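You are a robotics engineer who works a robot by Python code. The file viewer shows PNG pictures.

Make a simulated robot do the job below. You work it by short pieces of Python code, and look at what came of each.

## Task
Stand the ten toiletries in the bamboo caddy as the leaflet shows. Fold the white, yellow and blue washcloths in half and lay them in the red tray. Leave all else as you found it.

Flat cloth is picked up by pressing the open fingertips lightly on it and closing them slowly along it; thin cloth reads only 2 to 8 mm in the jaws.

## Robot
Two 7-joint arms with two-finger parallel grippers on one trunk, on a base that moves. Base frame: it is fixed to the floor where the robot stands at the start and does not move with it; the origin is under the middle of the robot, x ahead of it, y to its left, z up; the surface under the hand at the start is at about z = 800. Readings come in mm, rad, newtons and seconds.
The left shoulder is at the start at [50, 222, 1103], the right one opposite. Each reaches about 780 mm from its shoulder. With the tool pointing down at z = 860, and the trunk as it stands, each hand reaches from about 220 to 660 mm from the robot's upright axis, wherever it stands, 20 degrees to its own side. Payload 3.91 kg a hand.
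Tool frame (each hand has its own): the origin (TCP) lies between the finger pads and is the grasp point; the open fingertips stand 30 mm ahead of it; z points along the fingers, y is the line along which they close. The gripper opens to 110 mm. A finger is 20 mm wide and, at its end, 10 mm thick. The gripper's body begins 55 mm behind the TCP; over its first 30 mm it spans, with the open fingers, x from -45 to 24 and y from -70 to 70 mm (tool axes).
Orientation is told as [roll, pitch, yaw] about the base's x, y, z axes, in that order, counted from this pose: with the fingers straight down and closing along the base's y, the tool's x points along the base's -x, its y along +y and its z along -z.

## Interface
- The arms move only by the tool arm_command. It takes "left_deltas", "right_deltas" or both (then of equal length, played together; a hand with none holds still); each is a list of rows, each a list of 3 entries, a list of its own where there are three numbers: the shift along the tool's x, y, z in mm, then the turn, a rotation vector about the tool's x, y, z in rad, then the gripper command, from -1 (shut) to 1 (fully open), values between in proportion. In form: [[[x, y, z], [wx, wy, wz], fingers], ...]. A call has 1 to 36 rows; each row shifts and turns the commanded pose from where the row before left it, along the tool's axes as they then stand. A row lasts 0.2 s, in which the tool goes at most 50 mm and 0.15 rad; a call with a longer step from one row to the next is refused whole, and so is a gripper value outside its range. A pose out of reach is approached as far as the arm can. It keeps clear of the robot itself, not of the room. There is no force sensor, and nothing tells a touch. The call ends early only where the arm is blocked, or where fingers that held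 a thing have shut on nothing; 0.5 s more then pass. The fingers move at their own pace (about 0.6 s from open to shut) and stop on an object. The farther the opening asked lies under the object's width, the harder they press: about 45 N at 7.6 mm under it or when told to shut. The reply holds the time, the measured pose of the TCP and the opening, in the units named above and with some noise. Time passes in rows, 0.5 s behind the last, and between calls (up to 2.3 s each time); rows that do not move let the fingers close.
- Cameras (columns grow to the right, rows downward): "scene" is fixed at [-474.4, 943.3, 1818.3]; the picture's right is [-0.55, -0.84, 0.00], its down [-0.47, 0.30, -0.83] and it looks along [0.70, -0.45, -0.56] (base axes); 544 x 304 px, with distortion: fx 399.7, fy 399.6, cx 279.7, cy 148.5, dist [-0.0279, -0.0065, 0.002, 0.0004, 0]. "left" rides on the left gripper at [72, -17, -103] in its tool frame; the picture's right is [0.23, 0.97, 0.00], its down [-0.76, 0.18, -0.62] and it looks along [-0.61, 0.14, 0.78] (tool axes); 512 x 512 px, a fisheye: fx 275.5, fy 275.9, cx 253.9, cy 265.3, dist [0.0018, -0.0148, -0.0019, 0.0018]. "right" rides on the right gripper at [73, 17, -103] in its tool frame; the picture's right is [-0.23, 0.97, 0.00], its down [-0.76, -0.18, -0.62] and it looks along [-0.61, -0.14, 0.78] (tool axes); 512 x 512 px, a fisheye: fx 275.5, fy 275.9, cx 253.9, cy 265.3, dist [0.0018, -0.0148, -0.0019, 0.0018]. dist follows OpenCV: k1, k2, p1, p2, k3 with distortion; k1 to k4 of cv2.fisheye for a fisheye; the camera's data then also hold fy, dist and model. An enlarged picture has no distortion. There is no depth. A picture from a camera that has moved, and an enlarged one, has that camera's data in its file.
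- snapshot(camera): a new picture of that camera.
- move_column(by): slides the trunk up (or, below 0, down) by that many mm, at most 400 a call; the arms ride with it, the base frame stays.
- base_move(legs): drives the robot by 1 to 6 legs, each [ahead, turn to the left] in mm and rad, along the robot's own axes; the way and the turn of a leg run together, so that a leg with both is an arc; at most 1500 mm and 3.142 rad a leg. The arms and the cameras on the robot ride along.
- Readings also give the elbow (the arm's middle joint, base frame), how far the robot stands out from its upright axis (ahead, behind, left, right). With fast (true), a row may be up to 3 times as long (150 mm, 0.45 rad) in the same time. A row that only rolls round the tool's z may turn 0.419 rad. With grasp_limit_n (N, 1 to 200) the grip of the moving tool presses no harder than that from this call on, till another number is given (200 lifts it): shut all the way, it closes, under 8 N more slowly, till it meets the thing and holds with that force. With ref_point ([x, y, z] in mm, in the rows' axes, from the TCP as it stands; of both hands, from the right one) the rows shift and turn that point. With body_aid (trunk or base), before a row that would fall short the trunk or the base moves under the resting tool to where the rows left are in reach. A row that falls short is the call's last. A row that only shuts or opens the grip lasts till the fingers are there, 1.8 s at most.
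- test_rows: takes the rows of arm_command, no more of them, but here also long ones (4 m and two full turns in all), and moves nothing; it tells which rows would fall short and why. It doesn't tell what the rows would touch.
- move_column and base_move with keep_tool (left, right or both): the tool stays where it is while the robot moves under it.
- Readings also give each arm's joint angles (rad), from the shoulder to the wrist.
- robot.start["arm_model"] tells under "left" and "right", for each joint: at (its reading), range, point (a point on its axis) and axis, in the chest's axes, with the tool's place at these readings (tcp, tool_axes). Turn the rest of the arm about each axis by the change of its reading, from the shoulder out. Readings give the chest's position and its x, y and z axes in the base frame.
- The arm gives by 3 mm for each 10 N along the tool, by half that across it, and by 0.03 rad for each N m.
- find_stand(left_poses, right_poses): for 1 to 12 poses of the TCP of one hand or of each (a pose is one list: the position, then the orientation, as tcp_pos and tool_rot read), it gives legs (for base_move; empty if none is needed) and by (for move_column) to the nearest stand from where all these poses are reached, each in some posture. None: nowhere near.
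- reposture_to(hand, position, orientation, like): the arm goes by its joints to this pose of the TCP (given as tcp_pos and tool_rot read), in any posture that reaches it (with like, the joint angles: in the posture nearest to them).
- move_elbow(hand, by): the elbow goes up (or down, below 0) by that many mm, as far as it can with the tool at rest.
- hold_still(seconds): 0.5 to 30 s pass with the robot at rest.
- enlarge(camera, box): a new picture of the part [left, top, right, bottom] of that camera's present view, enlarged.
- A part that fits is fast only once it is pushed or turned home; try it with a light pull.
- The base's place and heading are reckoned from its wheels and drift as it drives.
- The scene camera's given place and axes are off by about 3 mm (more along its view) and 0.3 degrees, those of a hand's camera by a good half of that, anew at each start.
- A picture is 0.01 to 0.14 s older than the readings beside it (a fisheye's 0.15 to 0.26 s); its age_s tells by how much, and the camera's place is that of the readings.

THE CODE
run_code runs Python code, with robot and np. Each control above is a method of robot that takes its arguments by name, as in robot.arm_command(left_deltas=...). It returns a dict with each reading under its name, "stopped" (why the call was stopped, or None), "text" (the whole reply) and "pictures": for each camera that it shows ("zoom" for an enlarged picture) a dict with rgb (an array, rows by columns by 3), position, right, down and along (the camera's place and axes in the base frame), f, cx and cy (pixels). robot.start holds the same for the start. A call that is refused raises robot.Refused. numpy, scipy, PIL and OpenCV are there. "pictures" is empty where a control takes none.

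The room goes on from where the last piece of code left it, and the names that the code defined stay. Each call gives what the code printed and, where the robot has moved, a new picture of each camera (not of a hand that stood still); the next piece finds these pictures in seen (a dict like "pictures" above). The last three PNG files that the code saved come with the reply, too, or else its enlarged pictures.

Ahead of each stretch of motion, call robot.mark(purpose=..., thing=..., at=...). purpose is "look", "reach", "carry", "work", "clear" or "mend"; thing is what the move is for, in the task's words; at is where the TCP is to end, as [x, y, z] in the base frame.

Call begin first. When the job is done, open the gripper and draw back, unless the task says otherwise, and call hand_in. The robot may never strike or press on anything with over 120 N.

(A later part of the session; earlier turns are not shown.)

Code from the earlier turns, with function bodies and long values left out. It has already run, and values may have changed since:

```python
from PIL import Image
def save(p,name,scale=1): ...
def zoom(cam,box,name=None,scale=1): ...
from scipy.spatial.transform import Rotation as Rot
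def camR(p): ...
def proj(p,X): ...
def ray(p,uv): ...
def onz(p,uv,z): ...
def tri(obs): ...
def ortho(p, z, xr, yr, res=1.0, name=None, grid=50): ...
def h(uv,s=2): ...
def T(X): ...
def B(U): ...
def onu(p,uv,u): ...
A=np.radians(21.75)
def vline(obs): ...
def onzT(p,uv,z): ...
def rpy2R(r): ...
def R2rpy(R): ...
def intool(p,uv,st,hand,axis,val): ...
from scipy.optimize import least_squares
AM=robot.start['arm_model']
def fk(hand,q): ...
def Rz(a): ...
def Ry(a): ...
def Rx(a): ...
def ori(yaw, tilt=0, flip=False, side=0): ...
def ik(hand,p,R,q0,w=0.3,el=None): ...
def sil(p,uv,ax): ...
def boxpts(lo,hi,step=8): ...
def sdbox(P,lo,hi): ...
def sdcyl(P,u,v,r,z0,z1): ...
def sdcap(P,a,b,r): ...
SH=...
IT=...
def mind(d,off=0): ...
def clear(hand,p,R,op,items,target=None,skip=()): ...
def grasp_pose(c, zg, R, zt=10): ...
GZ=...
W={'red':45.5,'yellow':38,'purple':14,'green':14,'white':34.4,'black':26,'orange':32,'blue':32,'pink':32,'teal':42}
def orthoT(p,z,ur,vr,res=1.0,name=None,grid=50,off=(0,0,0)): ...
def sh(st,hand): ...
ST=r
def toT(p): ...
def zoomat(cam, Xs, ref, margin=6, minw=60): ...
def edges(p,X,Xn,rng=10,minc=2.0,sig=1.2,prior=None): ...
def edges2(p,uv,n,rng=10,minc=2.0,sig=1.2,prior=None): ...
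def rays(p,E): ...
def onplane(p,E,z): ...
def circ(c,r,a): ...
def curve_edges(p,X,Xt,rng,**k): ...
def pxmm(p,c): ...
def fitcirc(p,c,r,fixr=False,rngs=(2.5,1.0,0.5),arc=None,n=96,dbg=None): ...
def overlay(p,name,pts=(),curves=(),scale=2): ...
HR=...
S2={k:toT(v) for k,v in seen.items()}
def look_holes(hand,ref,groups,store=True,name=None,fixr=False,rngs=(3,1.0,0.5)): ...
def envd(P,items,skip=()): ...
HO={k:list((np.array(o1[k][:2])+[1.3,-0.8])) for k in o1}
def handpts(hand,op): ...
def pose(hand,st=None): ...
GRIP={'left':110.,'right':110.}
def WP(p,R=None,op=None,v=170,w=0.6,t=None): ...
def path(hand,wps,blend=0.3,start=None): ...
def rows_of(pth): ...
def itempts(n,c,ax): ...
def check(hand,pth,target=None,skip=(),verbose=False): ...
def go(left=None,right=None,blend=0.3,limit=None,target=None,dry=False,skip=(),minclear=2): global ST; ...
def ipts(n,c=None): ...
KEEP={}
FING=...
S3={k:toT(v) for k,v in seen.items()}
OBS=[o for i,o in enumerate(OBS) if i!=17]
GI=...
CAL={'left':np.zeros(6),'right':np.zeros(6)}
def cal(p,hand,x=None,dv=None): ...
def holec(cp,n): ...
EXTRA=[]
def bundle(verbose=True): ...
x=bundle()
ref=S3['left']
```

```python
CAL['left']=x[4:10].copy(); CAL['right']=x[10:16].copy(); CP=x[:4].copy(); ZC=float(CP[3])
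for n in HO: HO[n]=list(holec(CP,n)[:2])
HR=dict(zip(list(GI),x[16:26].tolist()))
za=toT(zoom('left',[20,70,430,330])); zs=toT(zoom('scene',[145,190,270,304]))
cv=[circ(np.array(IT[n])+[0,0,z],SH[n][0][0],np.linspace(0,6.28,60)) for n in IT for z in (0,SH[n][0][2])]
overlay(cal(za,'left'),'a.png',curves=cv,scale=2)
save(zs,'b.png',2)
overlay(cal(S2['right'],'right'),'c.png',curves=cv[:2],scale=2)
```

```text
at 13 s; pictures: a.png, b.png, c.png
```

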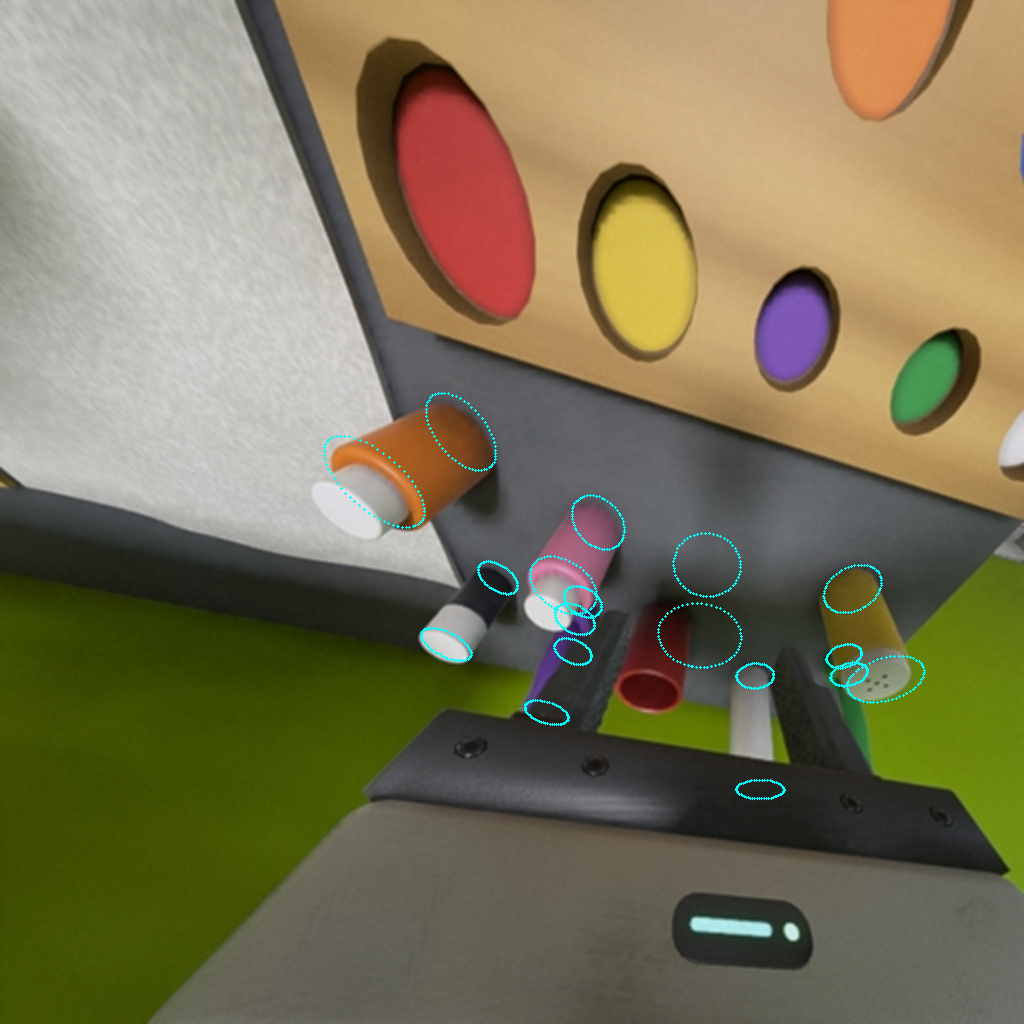

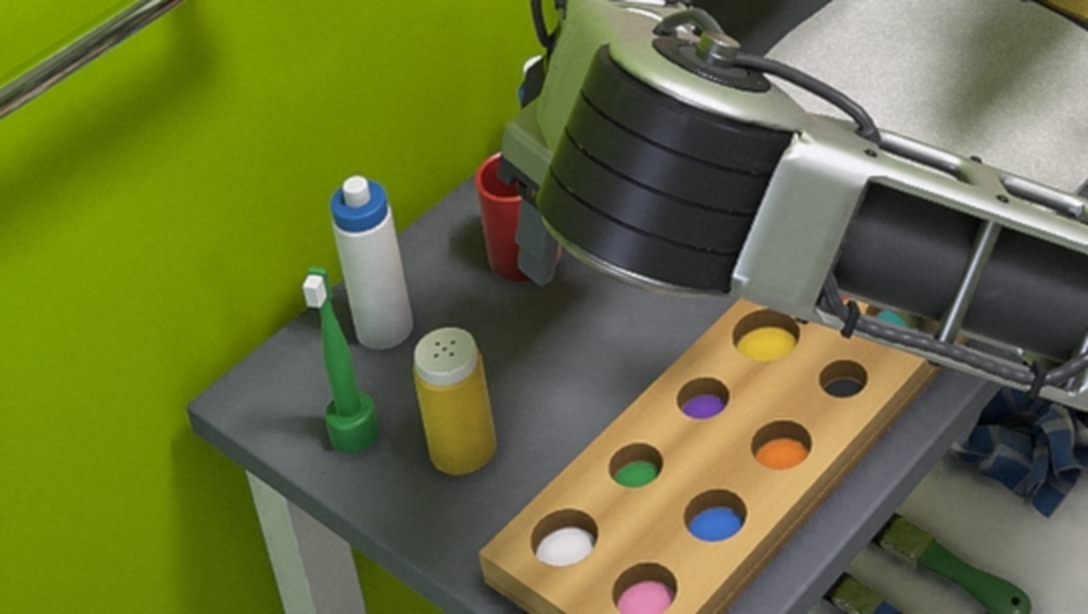

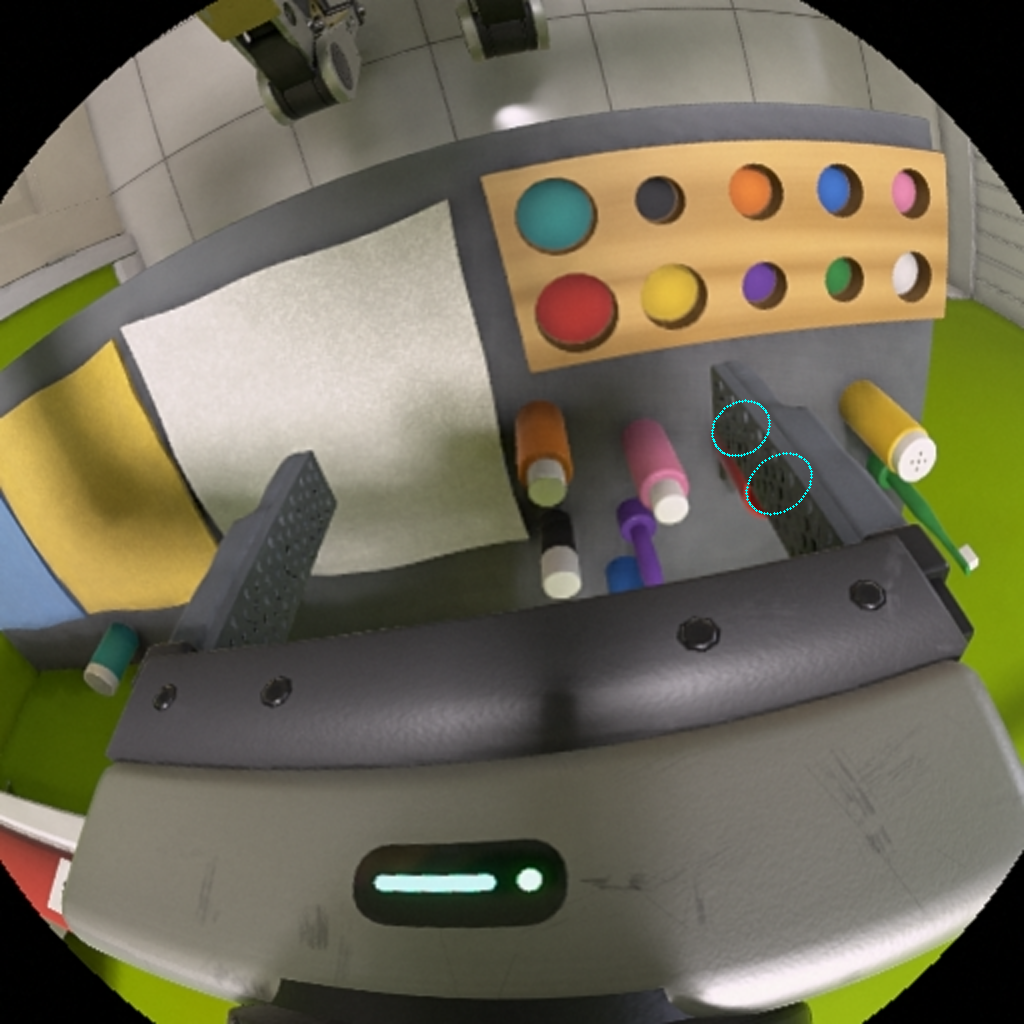

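```python
def axis_of(t): 
    a=np.array([t[0]*1e-3,t[1]*1e-3,1.]); return a/np.linalg.norm(a)
FIL=2.5
def sil_pts(p,c,ax,r,zs,arc=True,n=30):
    o=p['position']; w=c-o; w=w-(w@ax)*ax; D=np.linalg.norm(w); e1=w/D; e2=np.cross(ax,e1); out=[]
    for (rr,z0,z1) in zs:
        rr=r if rr is None else rr; s=rr/D
        for sg in (1,-1):
            nn=-s*e1+sg*np.sqrt(1-s*s)*e2; z=np.linspace(z0,z1,n//2)[:,None]; X=c+z*ax+rr*nn
            out.append(('side',rr-r if rr!=r else 0.0,X,X+0.1*ax))
    if arc:
        a=np.linspace(-1.15,1.15,n+10); rad=-np.cos(a)[:,None]*e1+np.sin(a)[:,None]*e2; tg=np.sin(a)[:,None]*e1+np.cos(a)[:,None]*e2
        X=c+FIL*ax+(r-FIL)*rad; nn=np.cross(X-o,tg); nn/=np.linalg.norm(nn,axis=1)[:,None]; nn*=np.sign((nn*rad).sum(1))[:,None]
        out.append(('arc',0.0,X+FIL*nn,X+FIL*nn+0.1*tg))
    return out
def arc_res(o,d,c,ax,r):
    # signed distance of rays from the rounded foot edge (camera-side half)
    cc=c+FIL*ax; t=((cc-o)@ax)/(d@ax); Q=o+d*t[:,None]-cc; rho=np.linalg.norm(Q,axis=1); rad=Q/rho[:,None]; tg=np.cross(ax,rad)
    for _ in range(2):
        nn=np.cross(d,tg); nn/=np.linalg.norm(nn,axis=1)[:,None]; nn*=np.sign((nn*rad).sum(1))[:,None]
        t=((cc+FIL*nn-o)@ax)/(d@ax); Q=o+d*t[:,None]-FIL*nn-cc; rho=np.linalg.norm(Q,axis=1); rad=Q/rho[:,None]; tg=np.cross(ax,rad)
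    return (rho-(r-FIL))*(nn*rad).sum(1)
def fit_item(pics,c,r,zs,t0=(0,0),sd=(5,5,0.3,0.3,0.3,0.3),arc=True,rngs=(3,1.2,0.6),name=None,top=None,quiet=False):
    x0=np.array([*c,*t0,r],float); x=x0.copy(); sd=np.array(sd,float)
    for rg in rngs:
        data=[]
        for ip,p in enumerate(pics):
            ar=arc[ip] if isinstance(arc,(list,tuple)) else arc
            for kind,dr,X,Xt in sil_pts(p,x[:3],axis_of(x[3:5]),x[5],zs,ar):
                E,ok=curve_edges(p,X,Xt,max(2,rg*pxmm(p,X.mean(0))),minc=1.2)
                if ok.any(): data.append((ip,kind,dr+x[5] if dr else None,E[ok],rays(p,E[ok])))
        def f(y):
            ax=axis_of(y[3:5]); e=[]
            for ip,kind,rr,E,d in data:
                o=pics[ip]['position']
                if kind=='side':
                    nn=np.cross(d,ax); nn/=np.linalg.norm(nn,axis=1)[:,None]; e.append(np.abs(nn@(y[:3]-o))-(rr or y[5]))
                else: e.append(arc_res(o,d,y[:3],ax,y[5]))
            return np.concatenate(e)/0.2
        def g(y):
            e=f(y); return np.concatenate([np.sign(e)*np.sqrt(np.log1p(e*e))*0.5,(y-x0)/sd])
        s=least_squares(g,x); x=s.x
    e=f(x)*0.2; i=0; good=[[] for _ in pics]; rep=[]
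    for ip,kind,rr,E,d in data:
        ee=e[i:i+len(E)]; i+=len(E); m=np.abs(ee)<0.35; good[ip].append(E[m]); rep.append('%d%s %d/%d %.2f'%(ip,kind[0],m.sum(),len(E),np.median(ee[m]) if m.any() else 9))
    if not quiet: print('fit',x,'sd',np.sqrt(np.diag(np.linalg.inv(s.jac.T@s.jac))),'|',', '.join(rep))
    if name:
        ims=[overlay(p,None,good[ip],[X for _,_,X,_ in sil_pts(p,x[:3],axis_of(x[3:5]),x[5],zs,True,8)],scale=1.5 if len(pics)<3 else 1) for ip,p in enumerate(pics)]
        Image.fromarray(np.hstack(ims)).save(name)
    return x
L3=cal(S3['left'],'left')
c0=onz(L3,(209,252.5),873); print(c0); IT['red']=[c0[0],c0[1],801]
zl=cal(zoomat('left',ipts('red'),S3['left']),'left'); zr=cal(KEEP['red'][1][1],'right')
xr=fit_item([zl],IT['red'],22.8,[(None,8,62)],sd=(5,5,0.01,0.01,0.01,0.5),name='a.png')
for z in (871,873,875):
    print(z,fitcirc(zl,[xr[0],xr[1],z],22.8,arc=(-1.3,1.3))[:3],fitcirc(zr,[xr[0],xr[1],z],22.8,arc=(-0.9,1.5))[:3])
for n,r_,zs in (('yellow',19,(8,65)),('orange',16,(8,58)),('pink',16,(8,58)),('black',13,(8,62))):
    print(n); xx=fit_item([cal(p,hd) for hd,p in KEEP[n]],IT[n],r_,[(None,*zs)],sd=(5,5,3,0.01,0.01,0.5),rngs=(5,2.5,1.2,0.6),name='b.png' if n=='yellow' else 'c.png' if n=='pink' else None)
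```

```text
[676.26 415.06 873.  ]
fit [678.38 413.96 801.     0.    -0.    22.59] sd [0.19 0.1  0.01 0.01 0.01 0.12] | 0s 15/15 0.02, 0s 9/15 0.14, 0a 33/40 0.03
871 (array([682.08, 413.66, 871.  ]), np.float64(20.08773009672948), 0.027408439389638772) (array([680.92, 416.39, 871.  ]), np.float64(21.752779618886166), 0.1879496956982205)
873 (array([677.54, 415.36, 873.  ]), np.float64(22.151899709473643), 0.24800219330044904) (array([678.12, 413.79, 873.  ]), np.float64(21.548939575943805), 0.18554439596849193)
875 (array([677.12, 413.85, 875.  ]), np.float64(22.413443053705905), 0.04567900549980308) (array([678.42, 414.49, 875.  ]), np.float64(20.843258237101672), 0.111356659567873)
yellow
fit [615.79 536.19 802.79   0.    -0.    18.76] sd [0.52 0.54 0.87 0.01 0.01 0.11] | 0s 0/15 9.00, 0s 0/15 9.00, 0a 32/40 0.01, 1s 15/15 -0.07, 1s 15/15 0.05, 1a 40/40 -0.01
orange
fit [586.41 294.2  801.47  -0.    -0.    15.85] sd [0.12 0.07 0.33 0.01 0.01 0.06] | 0s 15/15 0.03, 0s 15/15 0.08, 0a 40/40 -0.07, 1s 14/15 -0.03, 1s 14/15 -0.04, 1a 14/40 0.02
pink
fit [615.47 362.15 802.81  -0.     0.    15.85] sd [0.13 0.05 0.25 0.01 0.01 0.05] | 0s 15/15 0.04, 0s 15/15 0.02, 0a 40/40 0.02, 1s 15/15 -0.03, 1s 15/15 -0.04, 1a 40/40 -0.02
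black
fit [673.9  287.89 800.67  -0.    -0.    12.81] sd [0.21 0.09 0.26 0.01 0.01 0.07] | 0s 15/15 -0.00, 0s 14/15 0.03, 0a 18/40 -0.19, 1s 14/15 -0.19, 1s 6/15 -0.11, 1a 36/40 0.07
at 13 s; pictures: a.png, b.png, c.png
```

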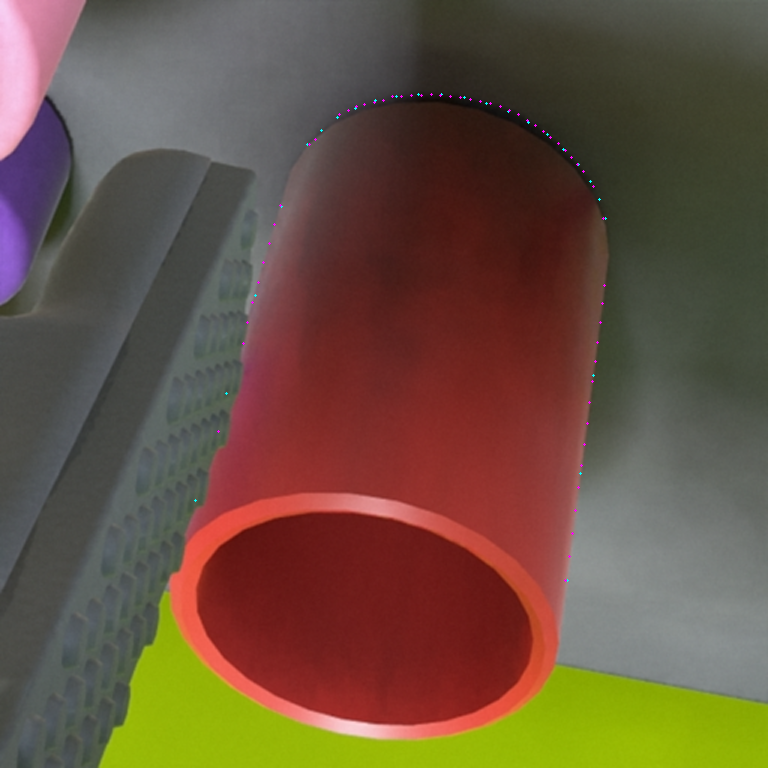

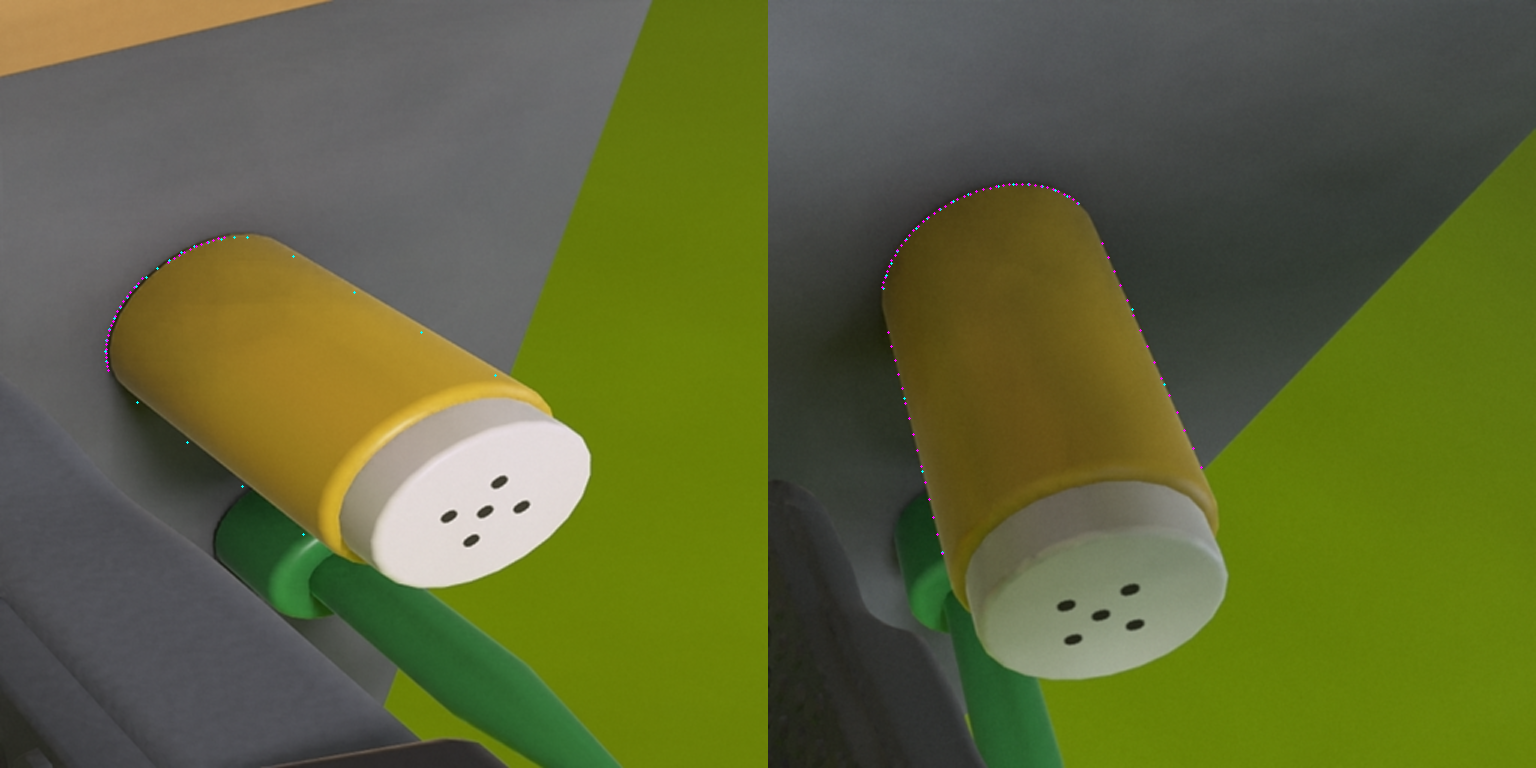

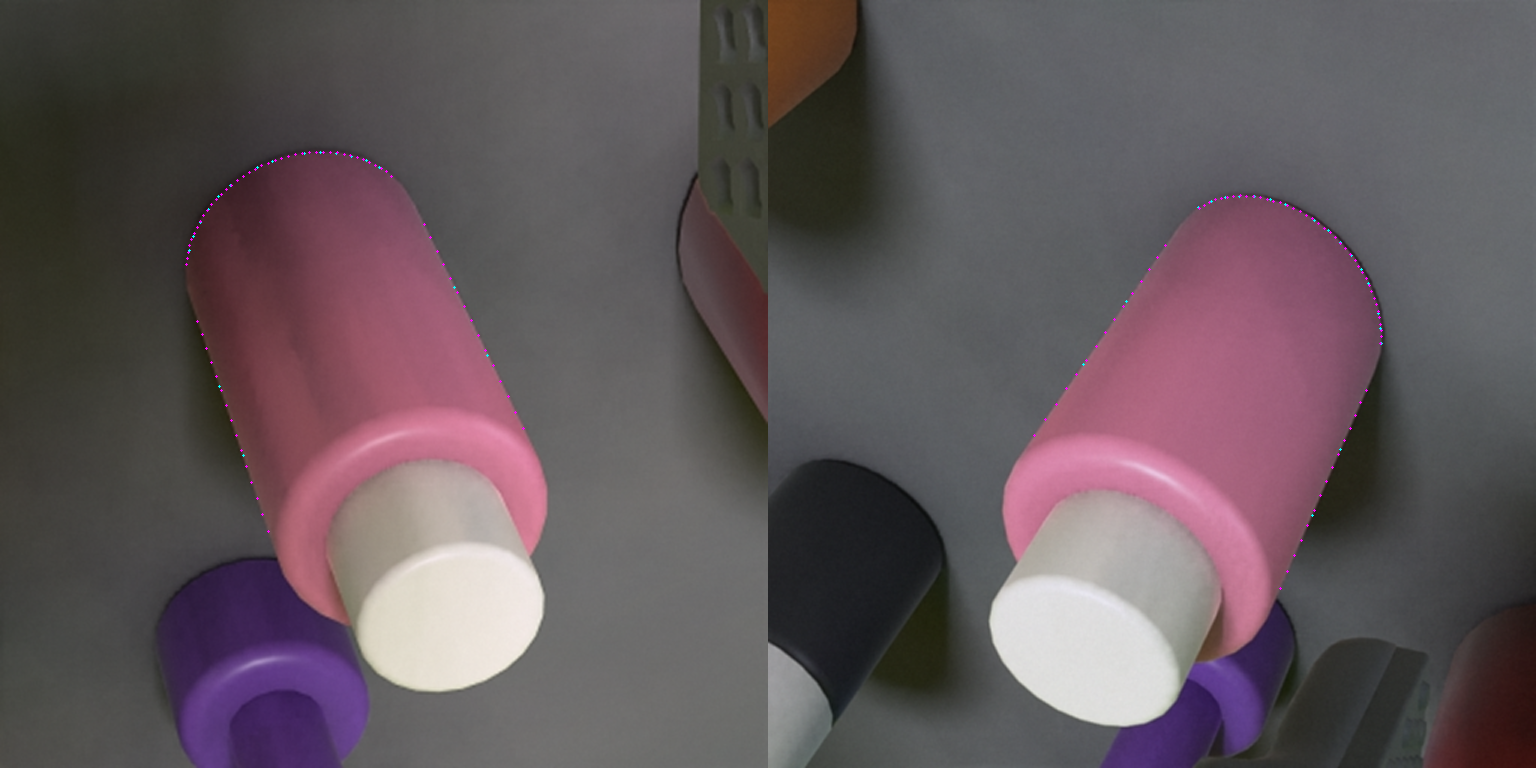

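```python
ZT=801.8
kp=lambda n,i: cal(KEEP[n][i][1],KEEP[n][i][0])
X,res=tri([(kp('yellow',0),h((485,512),1.5)),(kp('yellow',1),h((1101-768,615),1.5))]); print('yellow',X,res)
IT['yellow']=[X[0],X[1],ZT]; IT['red']=[678.8,413.9,ZT]; IT['orange']=[586.4,294.2,ZT]; IT['pink']=[615.5,362.2,ZT]; IT['black']=[673.9,287.9,ZT]
zp=cal(zoomat('right',ipts('purple'),S3['right'],margin=8),'right')
xx=fit_item([kp('pink',0)],[678,349,ZT],14,[(None,5,16)],sd=(5,5,0.1,0.01,0.01,0.05),rngs=(4,2,1),name='a.png'); IT['purple']=[xx[0],xx[1],ZT]
xx=fit_item([kp('white',0)],[721,502,ZT],17,[(None,8,80)],sd=(5,5,0.1,0.01,0.01,0.05),rngs=(4,2,1),name='b.png'); IT['white']=[xx[0],xx[1],ZT]
IT['green']=[IT['yellow'][0]+59.3,IT['yellow'][1]+29,ZT]; IT['blue']=[736,335,ZT]
def scan(n,c,tilts,yaws,op,lift=45,zg=None,hand='left'):
    zg=zg or GZ[n]; its=dict(IT); its[n]=list(c); o={k:v for k,v in its.items() if k!=n}
    for tilt in tilts:
        row=[]
        for yaw in yaws:
            R=ori(yaw,tilt); p=grasp_pose(c,zg[0],R,zg[1]); cc=clear(hand,p,R,op,its,n)
            if lift: cc=min(cc,clear(hand,p+[0,0,lift],R,W[n],o))
            row.append('%d:%.0f%s'%(yaw,cc[0],cc[1][0]+cc[1].split('-')[1][:3]))
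        print(n,tilt,' '.join(row))
scan('red',IT['red'],(10,15,20,25,30),(-75,-60,-45,-30,-15,0,15),62)
print(np.array(ST['left_joint angles']))
```

```text
yellow [615.41 536.47 887.81] [0.6209074556749223, 0.6209074556748568]
fit [678.47 348.54 801.8   -0.     0.    14.01] sd [0.15 0.15 0.1  0.01 0.01 0.05] | 0s 1/15 -0.09, 0s 0/15 9.00, 0a 33/39 -0.01
fit [720.91 499.77 801.79   0.    -0.    16.98] sd [0.15 0.08 0.1  0.01 0.01 0.04] | 0s 15/15 -0.09, 0s 15/15 -0.05, 0a 40/40 0.01
red 10 -75:21bwhi -60:14bwhi -45:10bpur -30:9bpur -15:-2bpur 0:-0bpur 15:-3bpur
red 15 -75:15bwhi -60:10bwhi -45:16bpur -30:15bpur -15:3bpur 0:-1bpur 15:-3bpur
red 20 -75:9bwhi -60:8bwhi -45:19bwhi -30:16fpur -15:8bpur 0:-1bpur 15:-3bpur
red 25 -75:3bwhi -60:7bwhi -45:19bwhi -30:15fpur -15:13fpur 0:1bpur 15:-3bpur
red 30 -75:-1bwhi -60:7bwhi -45:18bwhi -30:14fpur -15:14fpur 0:5bpur 15:-3bpur
[-0.97  2.53  0.75  1.72  1.81 -0.94  0.92]
at 13 s; pictures: a.png, b.png
```

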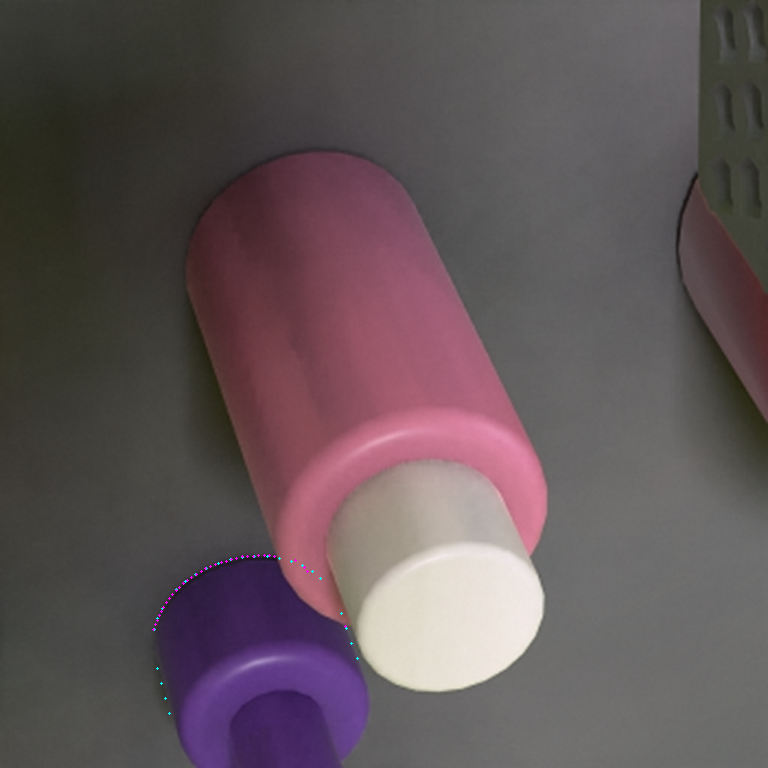

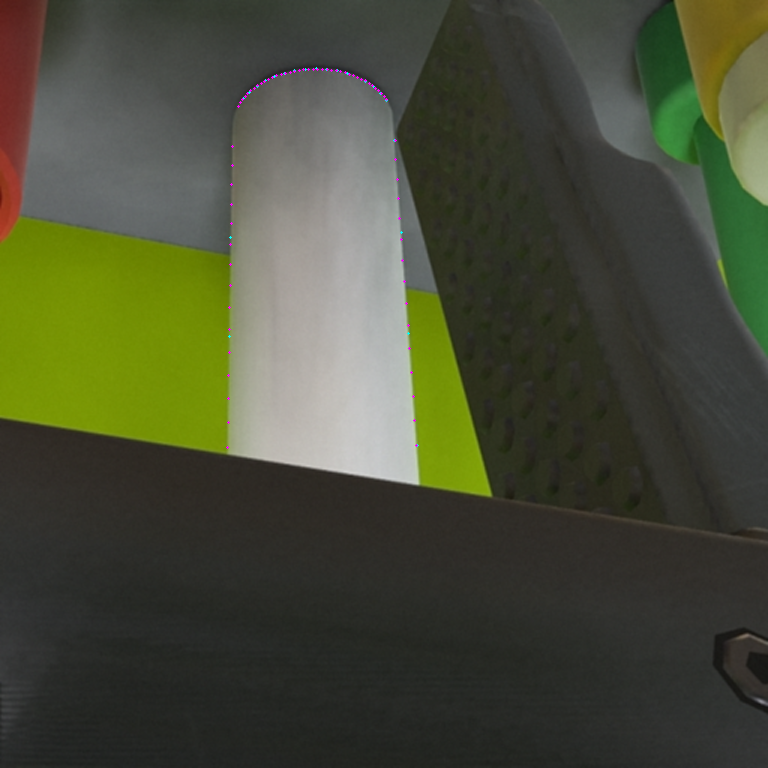

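```python
Rg=ori(-38,20); pg=grasp_pose(IT['red'],52,Rg,12); pre=pg-45*Rg[:,2]+[0,0,3]
robot.mark(purpose="reach",thing="red cup",at=B(pg).tolist())
_=go(left=[WP(pre,Rg,64,v=120,w=0.6)],dry=True,target='red')
_=go(left=[WP(pre,Rg,64,v=120,w=0.6)],target='red')
```

```text
left rows 8 clear [(17.4, 'fing-pink', 4), (17.9, 'fing-pink', 3), (19.4, 'fing-pink', 5)]
every row is in reach
left rows 8 clear [(17.4, 'fing-pink', 4), (17.9, 'fing-pink', 3), (19.4, 'fing-pink', 5)]
left t 15.0 at [662.75 426.58 910.6 ] err [-0.68  0.68  0.24] rot err [ 2.51 -4.42 -0.67] open 64.0 q [-1.162, 2.559, 0.84, 1.403, 2.044, -0.822, -0.07] elbow [ 379.95  604.22 1193.  ]
at 15 s; pictures: scene, left
```

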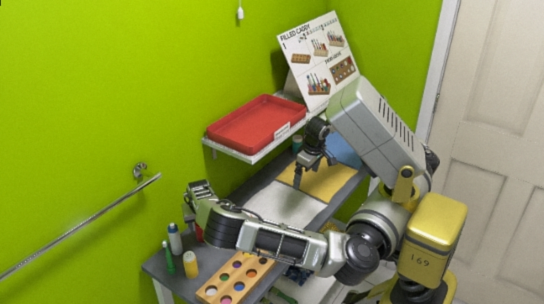

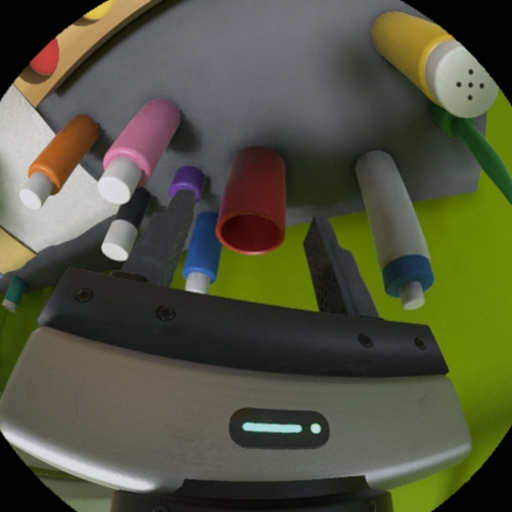

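```python
def refpic(hand): return toT(robot.snapshot(camera=hand)['pictures'][hand])
def zitem(hand,n,c=None,ref=None,margin=6,zmax=None):
    P=ipts(n,c)
    if zmax is not None: P=P[P[:,2]<=P[:,2].min()+zmax]
    return cal(zoomat(hand,P,ref or refpic(hand),margin=margin),hand)
RAD={'red':22.85,'yellow':18.85,'purple':13.9,'green':13.9,'white':16.9,'teal':20.85,'black':12.85,'orange':15.85,'blue':15.85,'pink':15.85}
ref=refpic('left'); z2=zitem('left','red',ref=ref)
x1=fit_item([z2],IT['red'],22.85,[(None,8,62)],sd=(5,5,0.01,0.01,0.01,0.1),name='a.png')
x2=fit_item([zl,z2],IT['red'],22.85,[(None,8,62)],sd=(5,5,1,0.01,0.01,0.3),arc=False)
KEEP['blue']=[('left',zoomat('left',ipts('blue'),ref))]; KEEP['white'].append(('left',zoomat('left',ipts('white'),ref))); KEEP['green'].append(('left',zoomat('left',ipts('green'),ref)))
def chest(st=None):
    st=st or ST; M=np.array(st['chest axes']).T; return T(st['chest position']),Rz(-A)@M
def ikT(hand,p,R,q0,dz=0,**k):
    c,M=chest(); return ik(hand,M.T@(p-c-[0,0,dz]),M.T@R,np.array(q0,float),**k)
def fkT(hand,q,dz=0):
    c,M=chest(); p,R,P,_=fk(hand,q); return M@p+c+[0,0,dz],M@R,P@M.T+c+[0,0,dz]
q=ST['left_joint angles']; print(fkT('left',q)[0],pose('left')[0])
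for dz in (0,-50,-80,-110,-140):
    o=[]
    for p,R in ((pg,Rg),(pg+[0,0,50],Rg),(grasp_pose(HO['red']+[809],52,Rg,12),Rg),(grasp_pose(HO['red']+[905],52,Rg,12),Rg)):
        qq,e=ikT('left',p,R,q,dz); o.append('%.1f %s'%(e,np.round(qq[[0,1,3,5]],2)))
    print(dz,' | '.join(o))
_=go(left=[WP(pg,Rg,64,v=80)],dry=True,target='red')
```

```text
fit [679.78 413.14 801.8   -0.    -0.    22.84] sd [0.23 0.15 0.01 0.01 0.01 0.08] | 0s 12/14 -0.02, 0s 7/9 0.01, 0a 11/21 -0.09
fit [678.52 413.87 801.8    0.    -0.    22.63] sd [0.32 0.1  1.   0.01 0.01 0.08] | 0s 15/15 0.08, 0s 12/15 0.05, 1s 12/13 -0.05, 1s 5/10 -0.27
[662.71 426.07 910.69] [662.75 426.58 910.6 ]
0 35.8 [-1.13  2.55  1.51 -0.58] | 17.5 [-1.13  2.55  1.44 -0.78] | 0.1 [-1.13  2.55  2.08 -0.76] | 0.0 [-0.83  2.55  2.08 -0.82]
-50 17.5 [-1.13  2.55  1.44 -0.78] | 6.2 [-1.13  2.55  1.36 -0.97] | 0.0 [-0.98  2.54  2.09 -0.79] | 0.0 [-0.71  2.55  2.04 -0.9 ]
-80 9.9 [-1.13  2.55  1.39 -0.89] | 2.7 [-1.13  2.55  1.31 -1.08] | 0.0 [-0.88  2.55  2.09 -0.8 ] | 0.0 [-0.65  2.55  2.   -0.96]
-110 4.8 [-1.13  2.55  1.34 -1.01] | 1.5 [-1.13  2.55  1.27 -1.19] | 0.0 [-0.79  2.55  2.07 -0.84] | 0.0 [-0.61  2.54  1.95 -1.03]
-140 2.0 [-1.13  2.55  1.3  -1.12] | 2.4 [-1.13  2.55  1.23 -1.28] | 0.0 [-0.72  2.55  2.05 -0.89] | 0.0 [-0.58  2.55  1.89 -1.11]
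left rows 5 clear [(16.5, 'fing-pink', 5), (16.6, 'fing-pink', 4), (17.0, 'fing-pink', 3)]
left hand would fall short: row 1, 2, 3, 4, 5 (row 1: joint 1, 2 at its end (1 is at the shoulder); short by 5.0 mm and 0.0 rad; another posture of the arm reaches the last pose; with body_aid the robot looks for a place from which the rows are in reach)
at 15 s; pictures: scene, a.png
```

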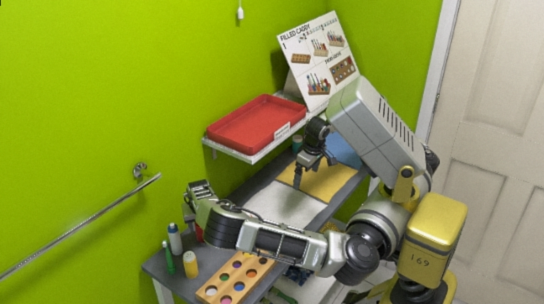

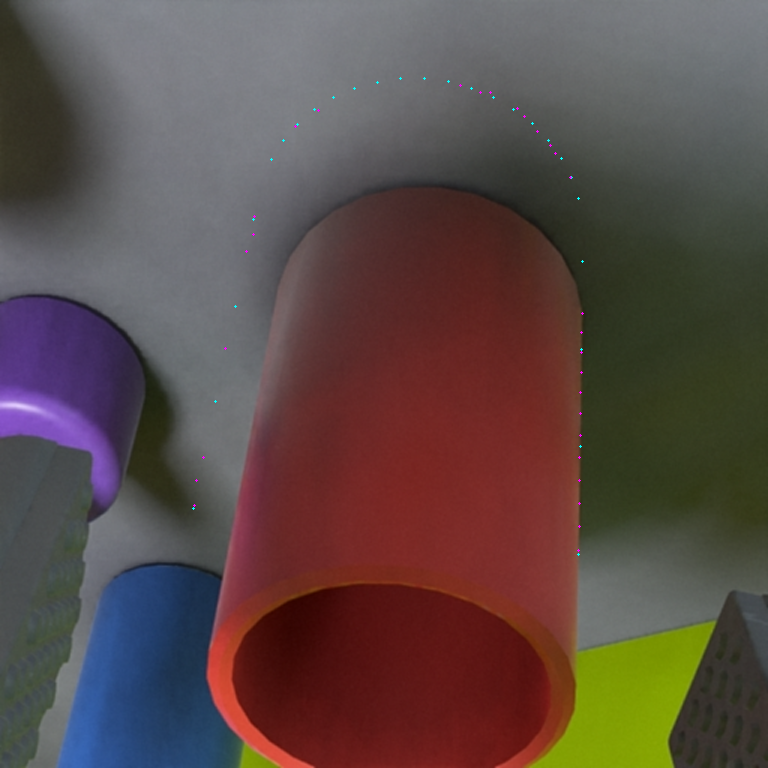

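```python
L4=cal(ref,'left'); c0=onz(L4,(251,232.5),874); print(c0)
IT_old=list(IT['red'])
IT['red']=[c0[0],c0[1],ZT]
z2=zitem('left','red')
x1=fit_item([z2],IT['red'],22.85,[(None,8,62)],sd=(5,5,0.01,0.01,0.01,0.3),name='a.png')
zr2=zitem('right','red'); overlay(zr2,'b.png',curves=[circ([x1[0],x1[1],874],22.85,np.linspace(0,6.28,60))])
save(zoom('scene',[150,190,250,290]),'c.png',2)
new=list(IT['red']); IT['red']=IT_old
st0=(np.array([598.07,436.35,929.2]),ori(0,15)); GRIP['left']=66
P=path('left',[WP(pre,Rg,64,v=120,w=0.6)],start=st0); GRIP['left']=64
print([round(float(envd(handpts('left',o)[0]@R.T+p,{'red':IT_old})['red'].min()),1) for p,R,o in P])
IT['red']=[x1[0],x1[1],ZT]
```

```text
[690.22 410.1  874.  ]
fit [693.78 408.05 801.8   -0.    -0.    22.79] sd [0.17 0.11 0.01 0.01 0.01 0.09] | 0s 15/15 -0.00, 0s 15/15 0.01, 0a 30/40 -0.03
[49.8, 47.6, 42.0, 35.8, 30.1, 21.8, 16.4, 13.6, 13.0]
at 15 s; pictures: a.png, b.png, c.png
```

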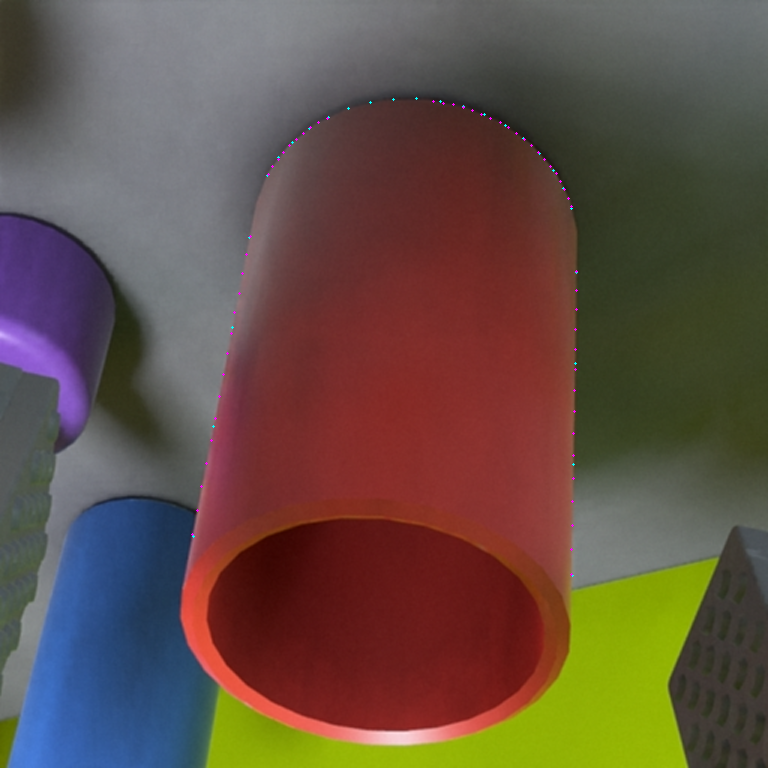

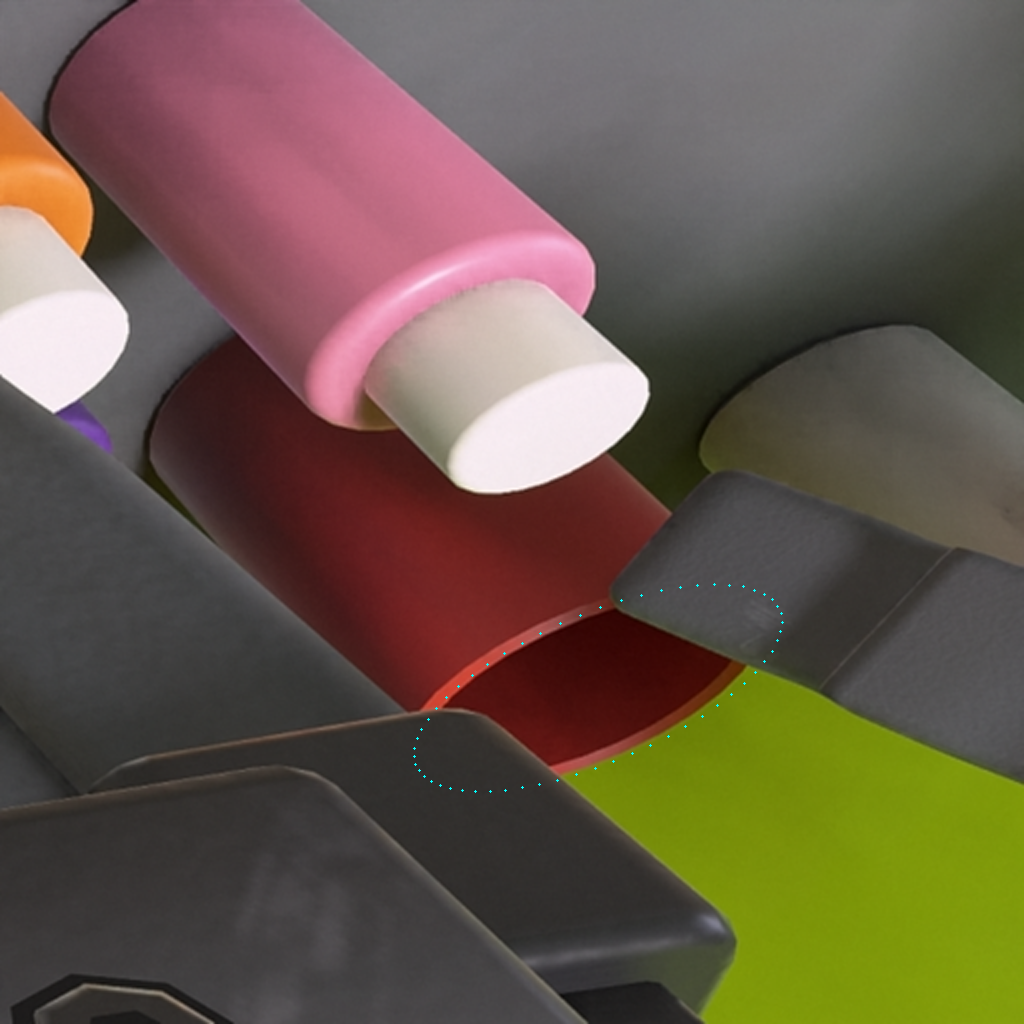

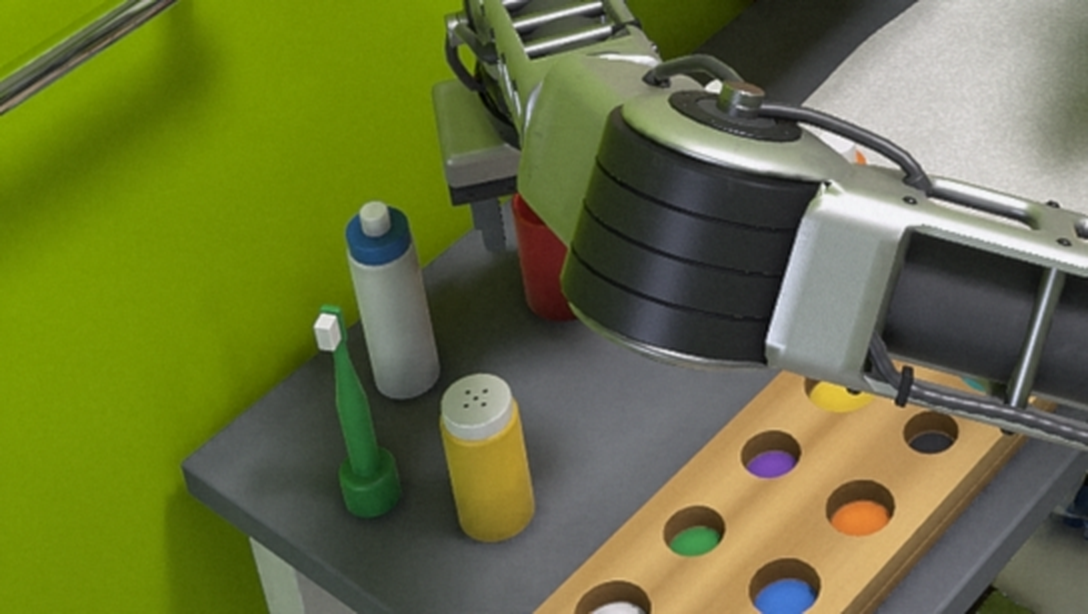

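```python
scan('red',IT['red'],(15,20,25,30),(-60,-45,-38,-30,-15),62)
def jsim(hand,q0,q1,n=21):
    out=[]
    for s in np.linspace(0,1,n):
        p,R,P=fkT(hand,(1-s)*np.array(q0)+s*np.array(q1)); out.append((p,R,GRIP[hand]))
    return out
P1=np.array([470,640,1020.]); R1=ori(-30,12)
p0,R0c=pose('left')
wps=[WP(p0+[-35,30,55],None,v=150),WP(P1,R1,v=220)]
robot.mark(purpose="mend",thing="red cup (arm posture for its new place)",at=B(P1).tolist())
_=go(left=wps,dry=True)
```

```text
red 15 -60:12bwhi -45:11bpur -38:8bpur -30:0bpur -15:-4bpur
red 20 -60:7bwhi -45:12bwhi -38:11fpur -30:6bpur -15:-4bpur
red 25 -60:2bwhi -45:11fpur -38:10fpur -30:10fpur -15:-1bpur
red 30 -60:-1bwhi -45:11fpur -38:10fpur -30:11fpur -15:4bpur
left rows 10 clear [(14.5, 'fing-red', 0), (22.7, 'fing-red', 1), (33.0, 'fing-white', 2)]
every row is in reach
at 15 s; pictures: scene
```

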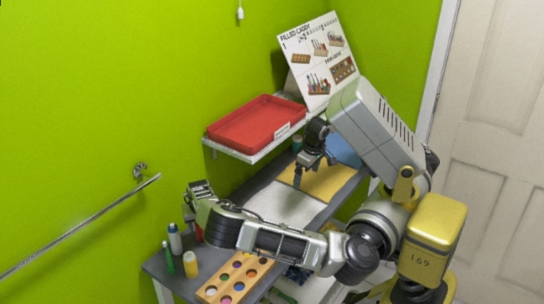

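```python
qc=np.array(ST['left_joint angles'])
def flip(q): 
    q=np.array(q,float).copy(); q[0]+=np.pi; q[1]=np.pi-q[1]; q[2]-=np.pi; return q
def swivel(hand,p,R,q0,elz):
    c,M=chest(); rg=np.array(AM[hand]['range']); pp=M.T@(p-c); RR=M.T@R
    def f(q):
        a,b,P,_=fk(hand,q); return np.concatenate([a-pp,200*Rot.from_matrix(b@RR.T).as_rotvec(),[0.1*(P[3][2]+c[2]-elz)],0.01*(q-q0)])
    s=least_squares(f,np.clip(q0,rg[:,0]+0.03,rg[:,1]-0.03),bounds=(rg[:,0]+0.02,rg[:,1]-0.02)); return s.x,np.linalg.norm(s.fun[:6])
Rg=ori(-45,20); pg=grasp_pose(IT['red'],52,Rg,12)
for P1_ in ([470,640,1020],[430,640,1000],[500,560,1000],[430,560,1000]):
    P1_=np.array(P1_,float)
    for elz in (1240,1180):
        qa,e=swivel('left',P1_,R1,qc,elz)
        for P2_ in (P1_,np.array([520,520,1000.])):
            for el2 in (1180,1110):
                qb,e2=swivel('left',P2_,R1,flip(qa),el2); J=jsim('left',qa,qb); Pp=np.array([j[0] for j in J])
                dev=sdcap(Pp,P1_,P2_+[0,0,.1],0).max()
                print(P1_,elz,P2_,el2,'e %.1f %.1f'%(e,e2),qa[:3],qb[:3],'dev %.0f zmin %.0f umax %.0f len %.0f'%(dev,Pp[:,2].min(),Pp[:,0].max(),np.linalg.norm(np.diff(Pp,axis=0),axis=1).sum()))
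```

```text
[ 470.  640. 1020.] 1240 [ 470.  640. 1020.] 1180 e 0.0 0.8 [ 0.03  2.05 -0.04] [ 2.81  1.46 -2.55] dev 71 zmin 972 umax 471 len 205
[ 470.  640. 1020.] 1240 [ 470.  640. 1020.] 1110 e 0.0 0.0 [ 0.03  2.05 -0.04] [ 1.58  1.5  -1.23] dev 53 zmin 1002 umax 470 len 117
[ 470.  640. 1020.] 1240 [ 520.  520. 1000.] 1180 e 0.0 0.0 [ 0.03  2.05 -0.04] [ 2.22  1.14 -2.07] dev 59 zmin 955 umax 520 len 244
[ 470.  640. 1020.] 1240 [ 520.  520. 1000.] 1110 e 0.0 0.0 [ 0.03  2.05 -0.04] [ 1.58  1.17 -1.3 ] dev 50 zmin 967 umax 520 len 214
[ 470.  640. 1020.] 1180 [ 470.  640. 1020.] 1180 e 0.0 0.8 [-0.01  1.82  0.17] [ 2.81  1.46 -2.55] dev 40 zmin 989 umax 472 len 123
[ 470.  640. 1020.] 1180 [ 470.  640. 1020.] 1110 e 0.0 0.0 [-0.01  1.82  0.17] [ 1.58  1.5  -1.23] dev 33 zmin 1008 umax 470 len 73
[ 470.  640. 1020.] 1180 [ 520.  520. 1000.] 1180 e 0.0 0.0 [-0.01  1.82  0.17] [ 2.22  1.14 -2.07] dev 45 zmin 966 umax 520 len 201
[ 470.  640. 1020.] 1180 [ 520.  520. 1000.] 1110 e 0.0 0.0 [-0.01  1.82  0.17] [ 1.58  1.17 -1.3 ] dev 40 zmin 974 umax 520 len 181
[ 430.  640. 1000.] 1240 [ 430.  640. 1000.] 1180 e 0.0 0.0 [ 0.29  2.07 -0.34] [ 0.5   1.86 -0.38] dev 2 zmin 1000 umax 430 len 4
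[ 430.  640. 1000.] 1240 [ 430.  640. 1000.] 1110 e 0.0 0.0 [ 0.29  2.07 -0.34] [ 1.52  1.66 -1.23] dev 28 zmin 991 umax 430 len 61
[ 430.  640. 1000.] 1240 [ 520.  520. 1000.] 1180 e 0.0 0.0 [ 0.29  2.07 -0.34] [ 2.22  1.14 -2.07] dev 50 zmin 951 umax 520 len 217
[ 430.  640. 1000.] 1240 [ 520.  520. 1000.] 1110 e 0.0 0.0 [ 0.29  2.07 -0.34] [ 1.58  1.17 -1.3 ] dev 37 zmin 963 umax 520 len 187
[ 430.  640. 1000.] 1180 [ 430.  640. 1000.] 1180 e 0.5 0.0 [-1.13  1.49  1.45] [ 0.5   1.86 -0.38] dev 51 zmin 995 umax 452 len 102
[ 430.  640. 1000.] 1180 [ 430.  640. 1000.] 1110 e 0.5 0.0 [-1.13  1.49  1.45] [ 1.52  1.66 -1.23] dev 26 zmin 998 umax 444 len 57
[ 430.  640. 1000.] 1180 [ 520.  520. 1000.] 1180 e 0.5 0.0 [-1.13  1.49  1.45] [ 2.22  1.14 -2.07] dev 46 zmin 959 umax 520 len 239
[ 430.  640. 1000.] 1180 [ 520.  520. 1000.] 1110 e 0.5 0.0 [-1.13  1.49  1.45] [ 1.58  1.17 -1.3 ] dev 37 zmin 963 umax 520 len 187
[ 500.  560. 1000.] 1240 [ 500.  560. 1000.] 1180 e 0.0 0.0 [-0.37  2.09  0.37] [ 2.46  1.24 -2.33] dev 97 zmin 958 umax 500 len 263
[ 500.  560. 1000.] 1240 [ 500.  560. 1000.] 1110 e 0.0 0.0 [-0.37  2.09  0.37] [ 1.59  1.31 -1.31] dev 95 zmin 977 umax 500 len 212
[ 500.  560. 1000.] 1240 [ 520.  520. 1000.] 1180 e 0.0 0.0 [-0.37  2.09  0.37] [ 2.22  1.14 -2.07] dev 87 zmin 956 umax 520 len 271
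[ 500.  560. 1000.] 1240 [ 520.  520. 1000.] 1110 e 0.0 0.0 [-0.37  2.09  0.37] [ 1.58  1.17 -1.3 ] dev 88 zmin 967 umax 520 len 244
[ 500.  560. 1000.] 1180 [ 500.  560. 1000.] 1180 e 0.0 0.0 [-0.68  1.9   0.82] [ 2.46  1.24 -2.33] dev 78 zmin 963 umax 500 len 223
[ 500.  560. 1000.] 1180 [ 500.  560. 1000.] 1110 e 0.0 0.0 [-0.68  1.9   0.82] [ 1.59  1.31 -1.31] dev 86 zmin 980 umax 500 len 189
[ 500.  560. 1000.] 1180 [ 520.  520. 1000.] 1180 e 0.0 0.0 [-0.68  1.9   0.82] [ 2.22  1.14 -2.07] dev 73 zmin 960 umax 520 len 243
[ 500.  560. 1000.] 1180 [ 520.  520. 1000.] 1110 e 0.0 0.0 [-0.68  1.9   0.82] [ 1.58  1.17 -1.3 ] dev 82 zmin 969 umax 520 len 229
[ 430.  560. 1000.] 1240 [ 430.  560. 1000.] 1180 e 0.0 1.0 [ 0.08  2.05 -0.01] [ 2.82  1.47 -2.55] dev 47 zmin 975 umax 431 len 142
[ 430.  560. 1000.] 1240 [ 430.  560. 1000.] 1110 e 0.0 0.0 [ 0.08  2.05 -0.01] [ 1.62  1.51 -1.3 ] dev 39 zmin 990 umax 430 len 85
[ 430.  560. 1000.] 1240 [ 520.  520. 1000.] 1180 e 0.0 0.0 [ 0.08  2.05 -0.01] [ 2.22  1.14 -2.07] dev 36 zmin 965 umax 520 len 186
[ 430.  560. 1000.] 1240 [ 520.  520. 1000.] 1110 e 0.0 0.0 [ 0.08  2.05 -0.01] [ 1.58  1.17 -1.3 ] dev 42 zmin 975 umax 520 len 165
[ 430.  560. 1000.] 1180 [ 430.  560. 1000.] 1180 e 0.0 1.0 [0.03 1.82 0.16] [ 2.82  1.47 -2.55] dev 25 zmin 984 umax 431 len 85
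[ 430.  560. 1000.] 1180 [ 430.  560. 1000.] 1110 e 0.0 0.0 [0.03 1.82 0.16] [ 1.62  1.51 -1.3 ] dev 24 zmin 993 umax 430 len 52
[ 430.  560. 1000.] 1180 [ 520.  520. 1000.] 1180 e 0.0 0.0 [0.03 1.82 0.16] [ 2.22  1.14 -2.07] dev 35 zmin 970 umax 520 len 158
[ 430.  560. 1000.] 1180 [ 520.  520. 1000.] 1110 e 0.0 0.0 [0.03 1.82 0.16] [ 1.58  1.17 -1.3 ] dev 32 zmin 978 umax 520 len 138
at 15 s; pictures: none, as the robot has not moved
```

```python
P1=np.array([435,565,1010.]); R1=ori(-35,14)
robot.mark(purpose="mend",thing="red cup (arm posture for its new place)",at=B(P1).tolist())
_=go(left=[WP(p0+[-35,25,50],None,v=150),WP(P1,R1,v=220)])
qa=np.array(ST['left_joint angles']); P2=np.array([530,510,1005.]); R2=ori(-42,18)
for el2 in (1180,1150,1120):
    qb,e2=swivel('left',P2,R2,np.array([1.9,1.15,-1.7,qa[3],qa[4],qa[5],qa[6]]),el2); J=jsim('left',qa,qb); Pp=np.array([j[0] for j in J])
    print(el2,qb,e2,'dev',sdcap(Pp,P1,P2,0).max(),Pp.min(0),Pp.max(0),check('left',J))
```

```text
left rows 9 clear [(14.5, 'fing-red', 0), (23.1, 'fing-red', 1), (35.2, 'fing-white', 2)]
left t 17.1 at [ 435.69  563.14 1010.6 ] err [ 0.69 -1.86  0.6 ] rot err [ 0.2   0.28 -0.74] open 64.0 q [-0.264, 1.658, 0.565, 2.178, 1.801, -1.524, 0.061] elbow [ 165.71  749.99 1134.  ]
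1180 [ 2.24  1.15 -2.11  1.91  1.86 -1.26 -0.04] 6.692434967954355e-07 dev 37.968933884795796 [435.33 486.4  981.26] [ 530.    568.02 1009.94] [(87.1, 'fing-yellow', 17), (87.1, 'fing-yellow', 18), (88.0, 'fing-yellow', 16)]
1150 [ 1.98  1.19 -1.78  1.91  1.77 -1.37 -0.01] 2.145313578444533e-07 dev 23.503879905654188 [435.33 503.74 984.26] [ 530.    571.58 1009.94] [(86.8, 'fing-yellow', 16), (87.0, 'fing-yellow', 17), (87.4, 'fing-yellow', 15)]
1120 [ 1.68  1.2  -1.42  1.91  1.69 -1.48  0.01] 2.214046812856463e-07 dev 24.818025564555146 [435.33 510.   986.48] [ 530.    576.01 1009.94] [(88.2, 'fing-yellow', 17), (88.5, 'fing-yellow', 16), (89.1, 'fing-yellow', 18)]
at 17 s; pictures: scene, left
```

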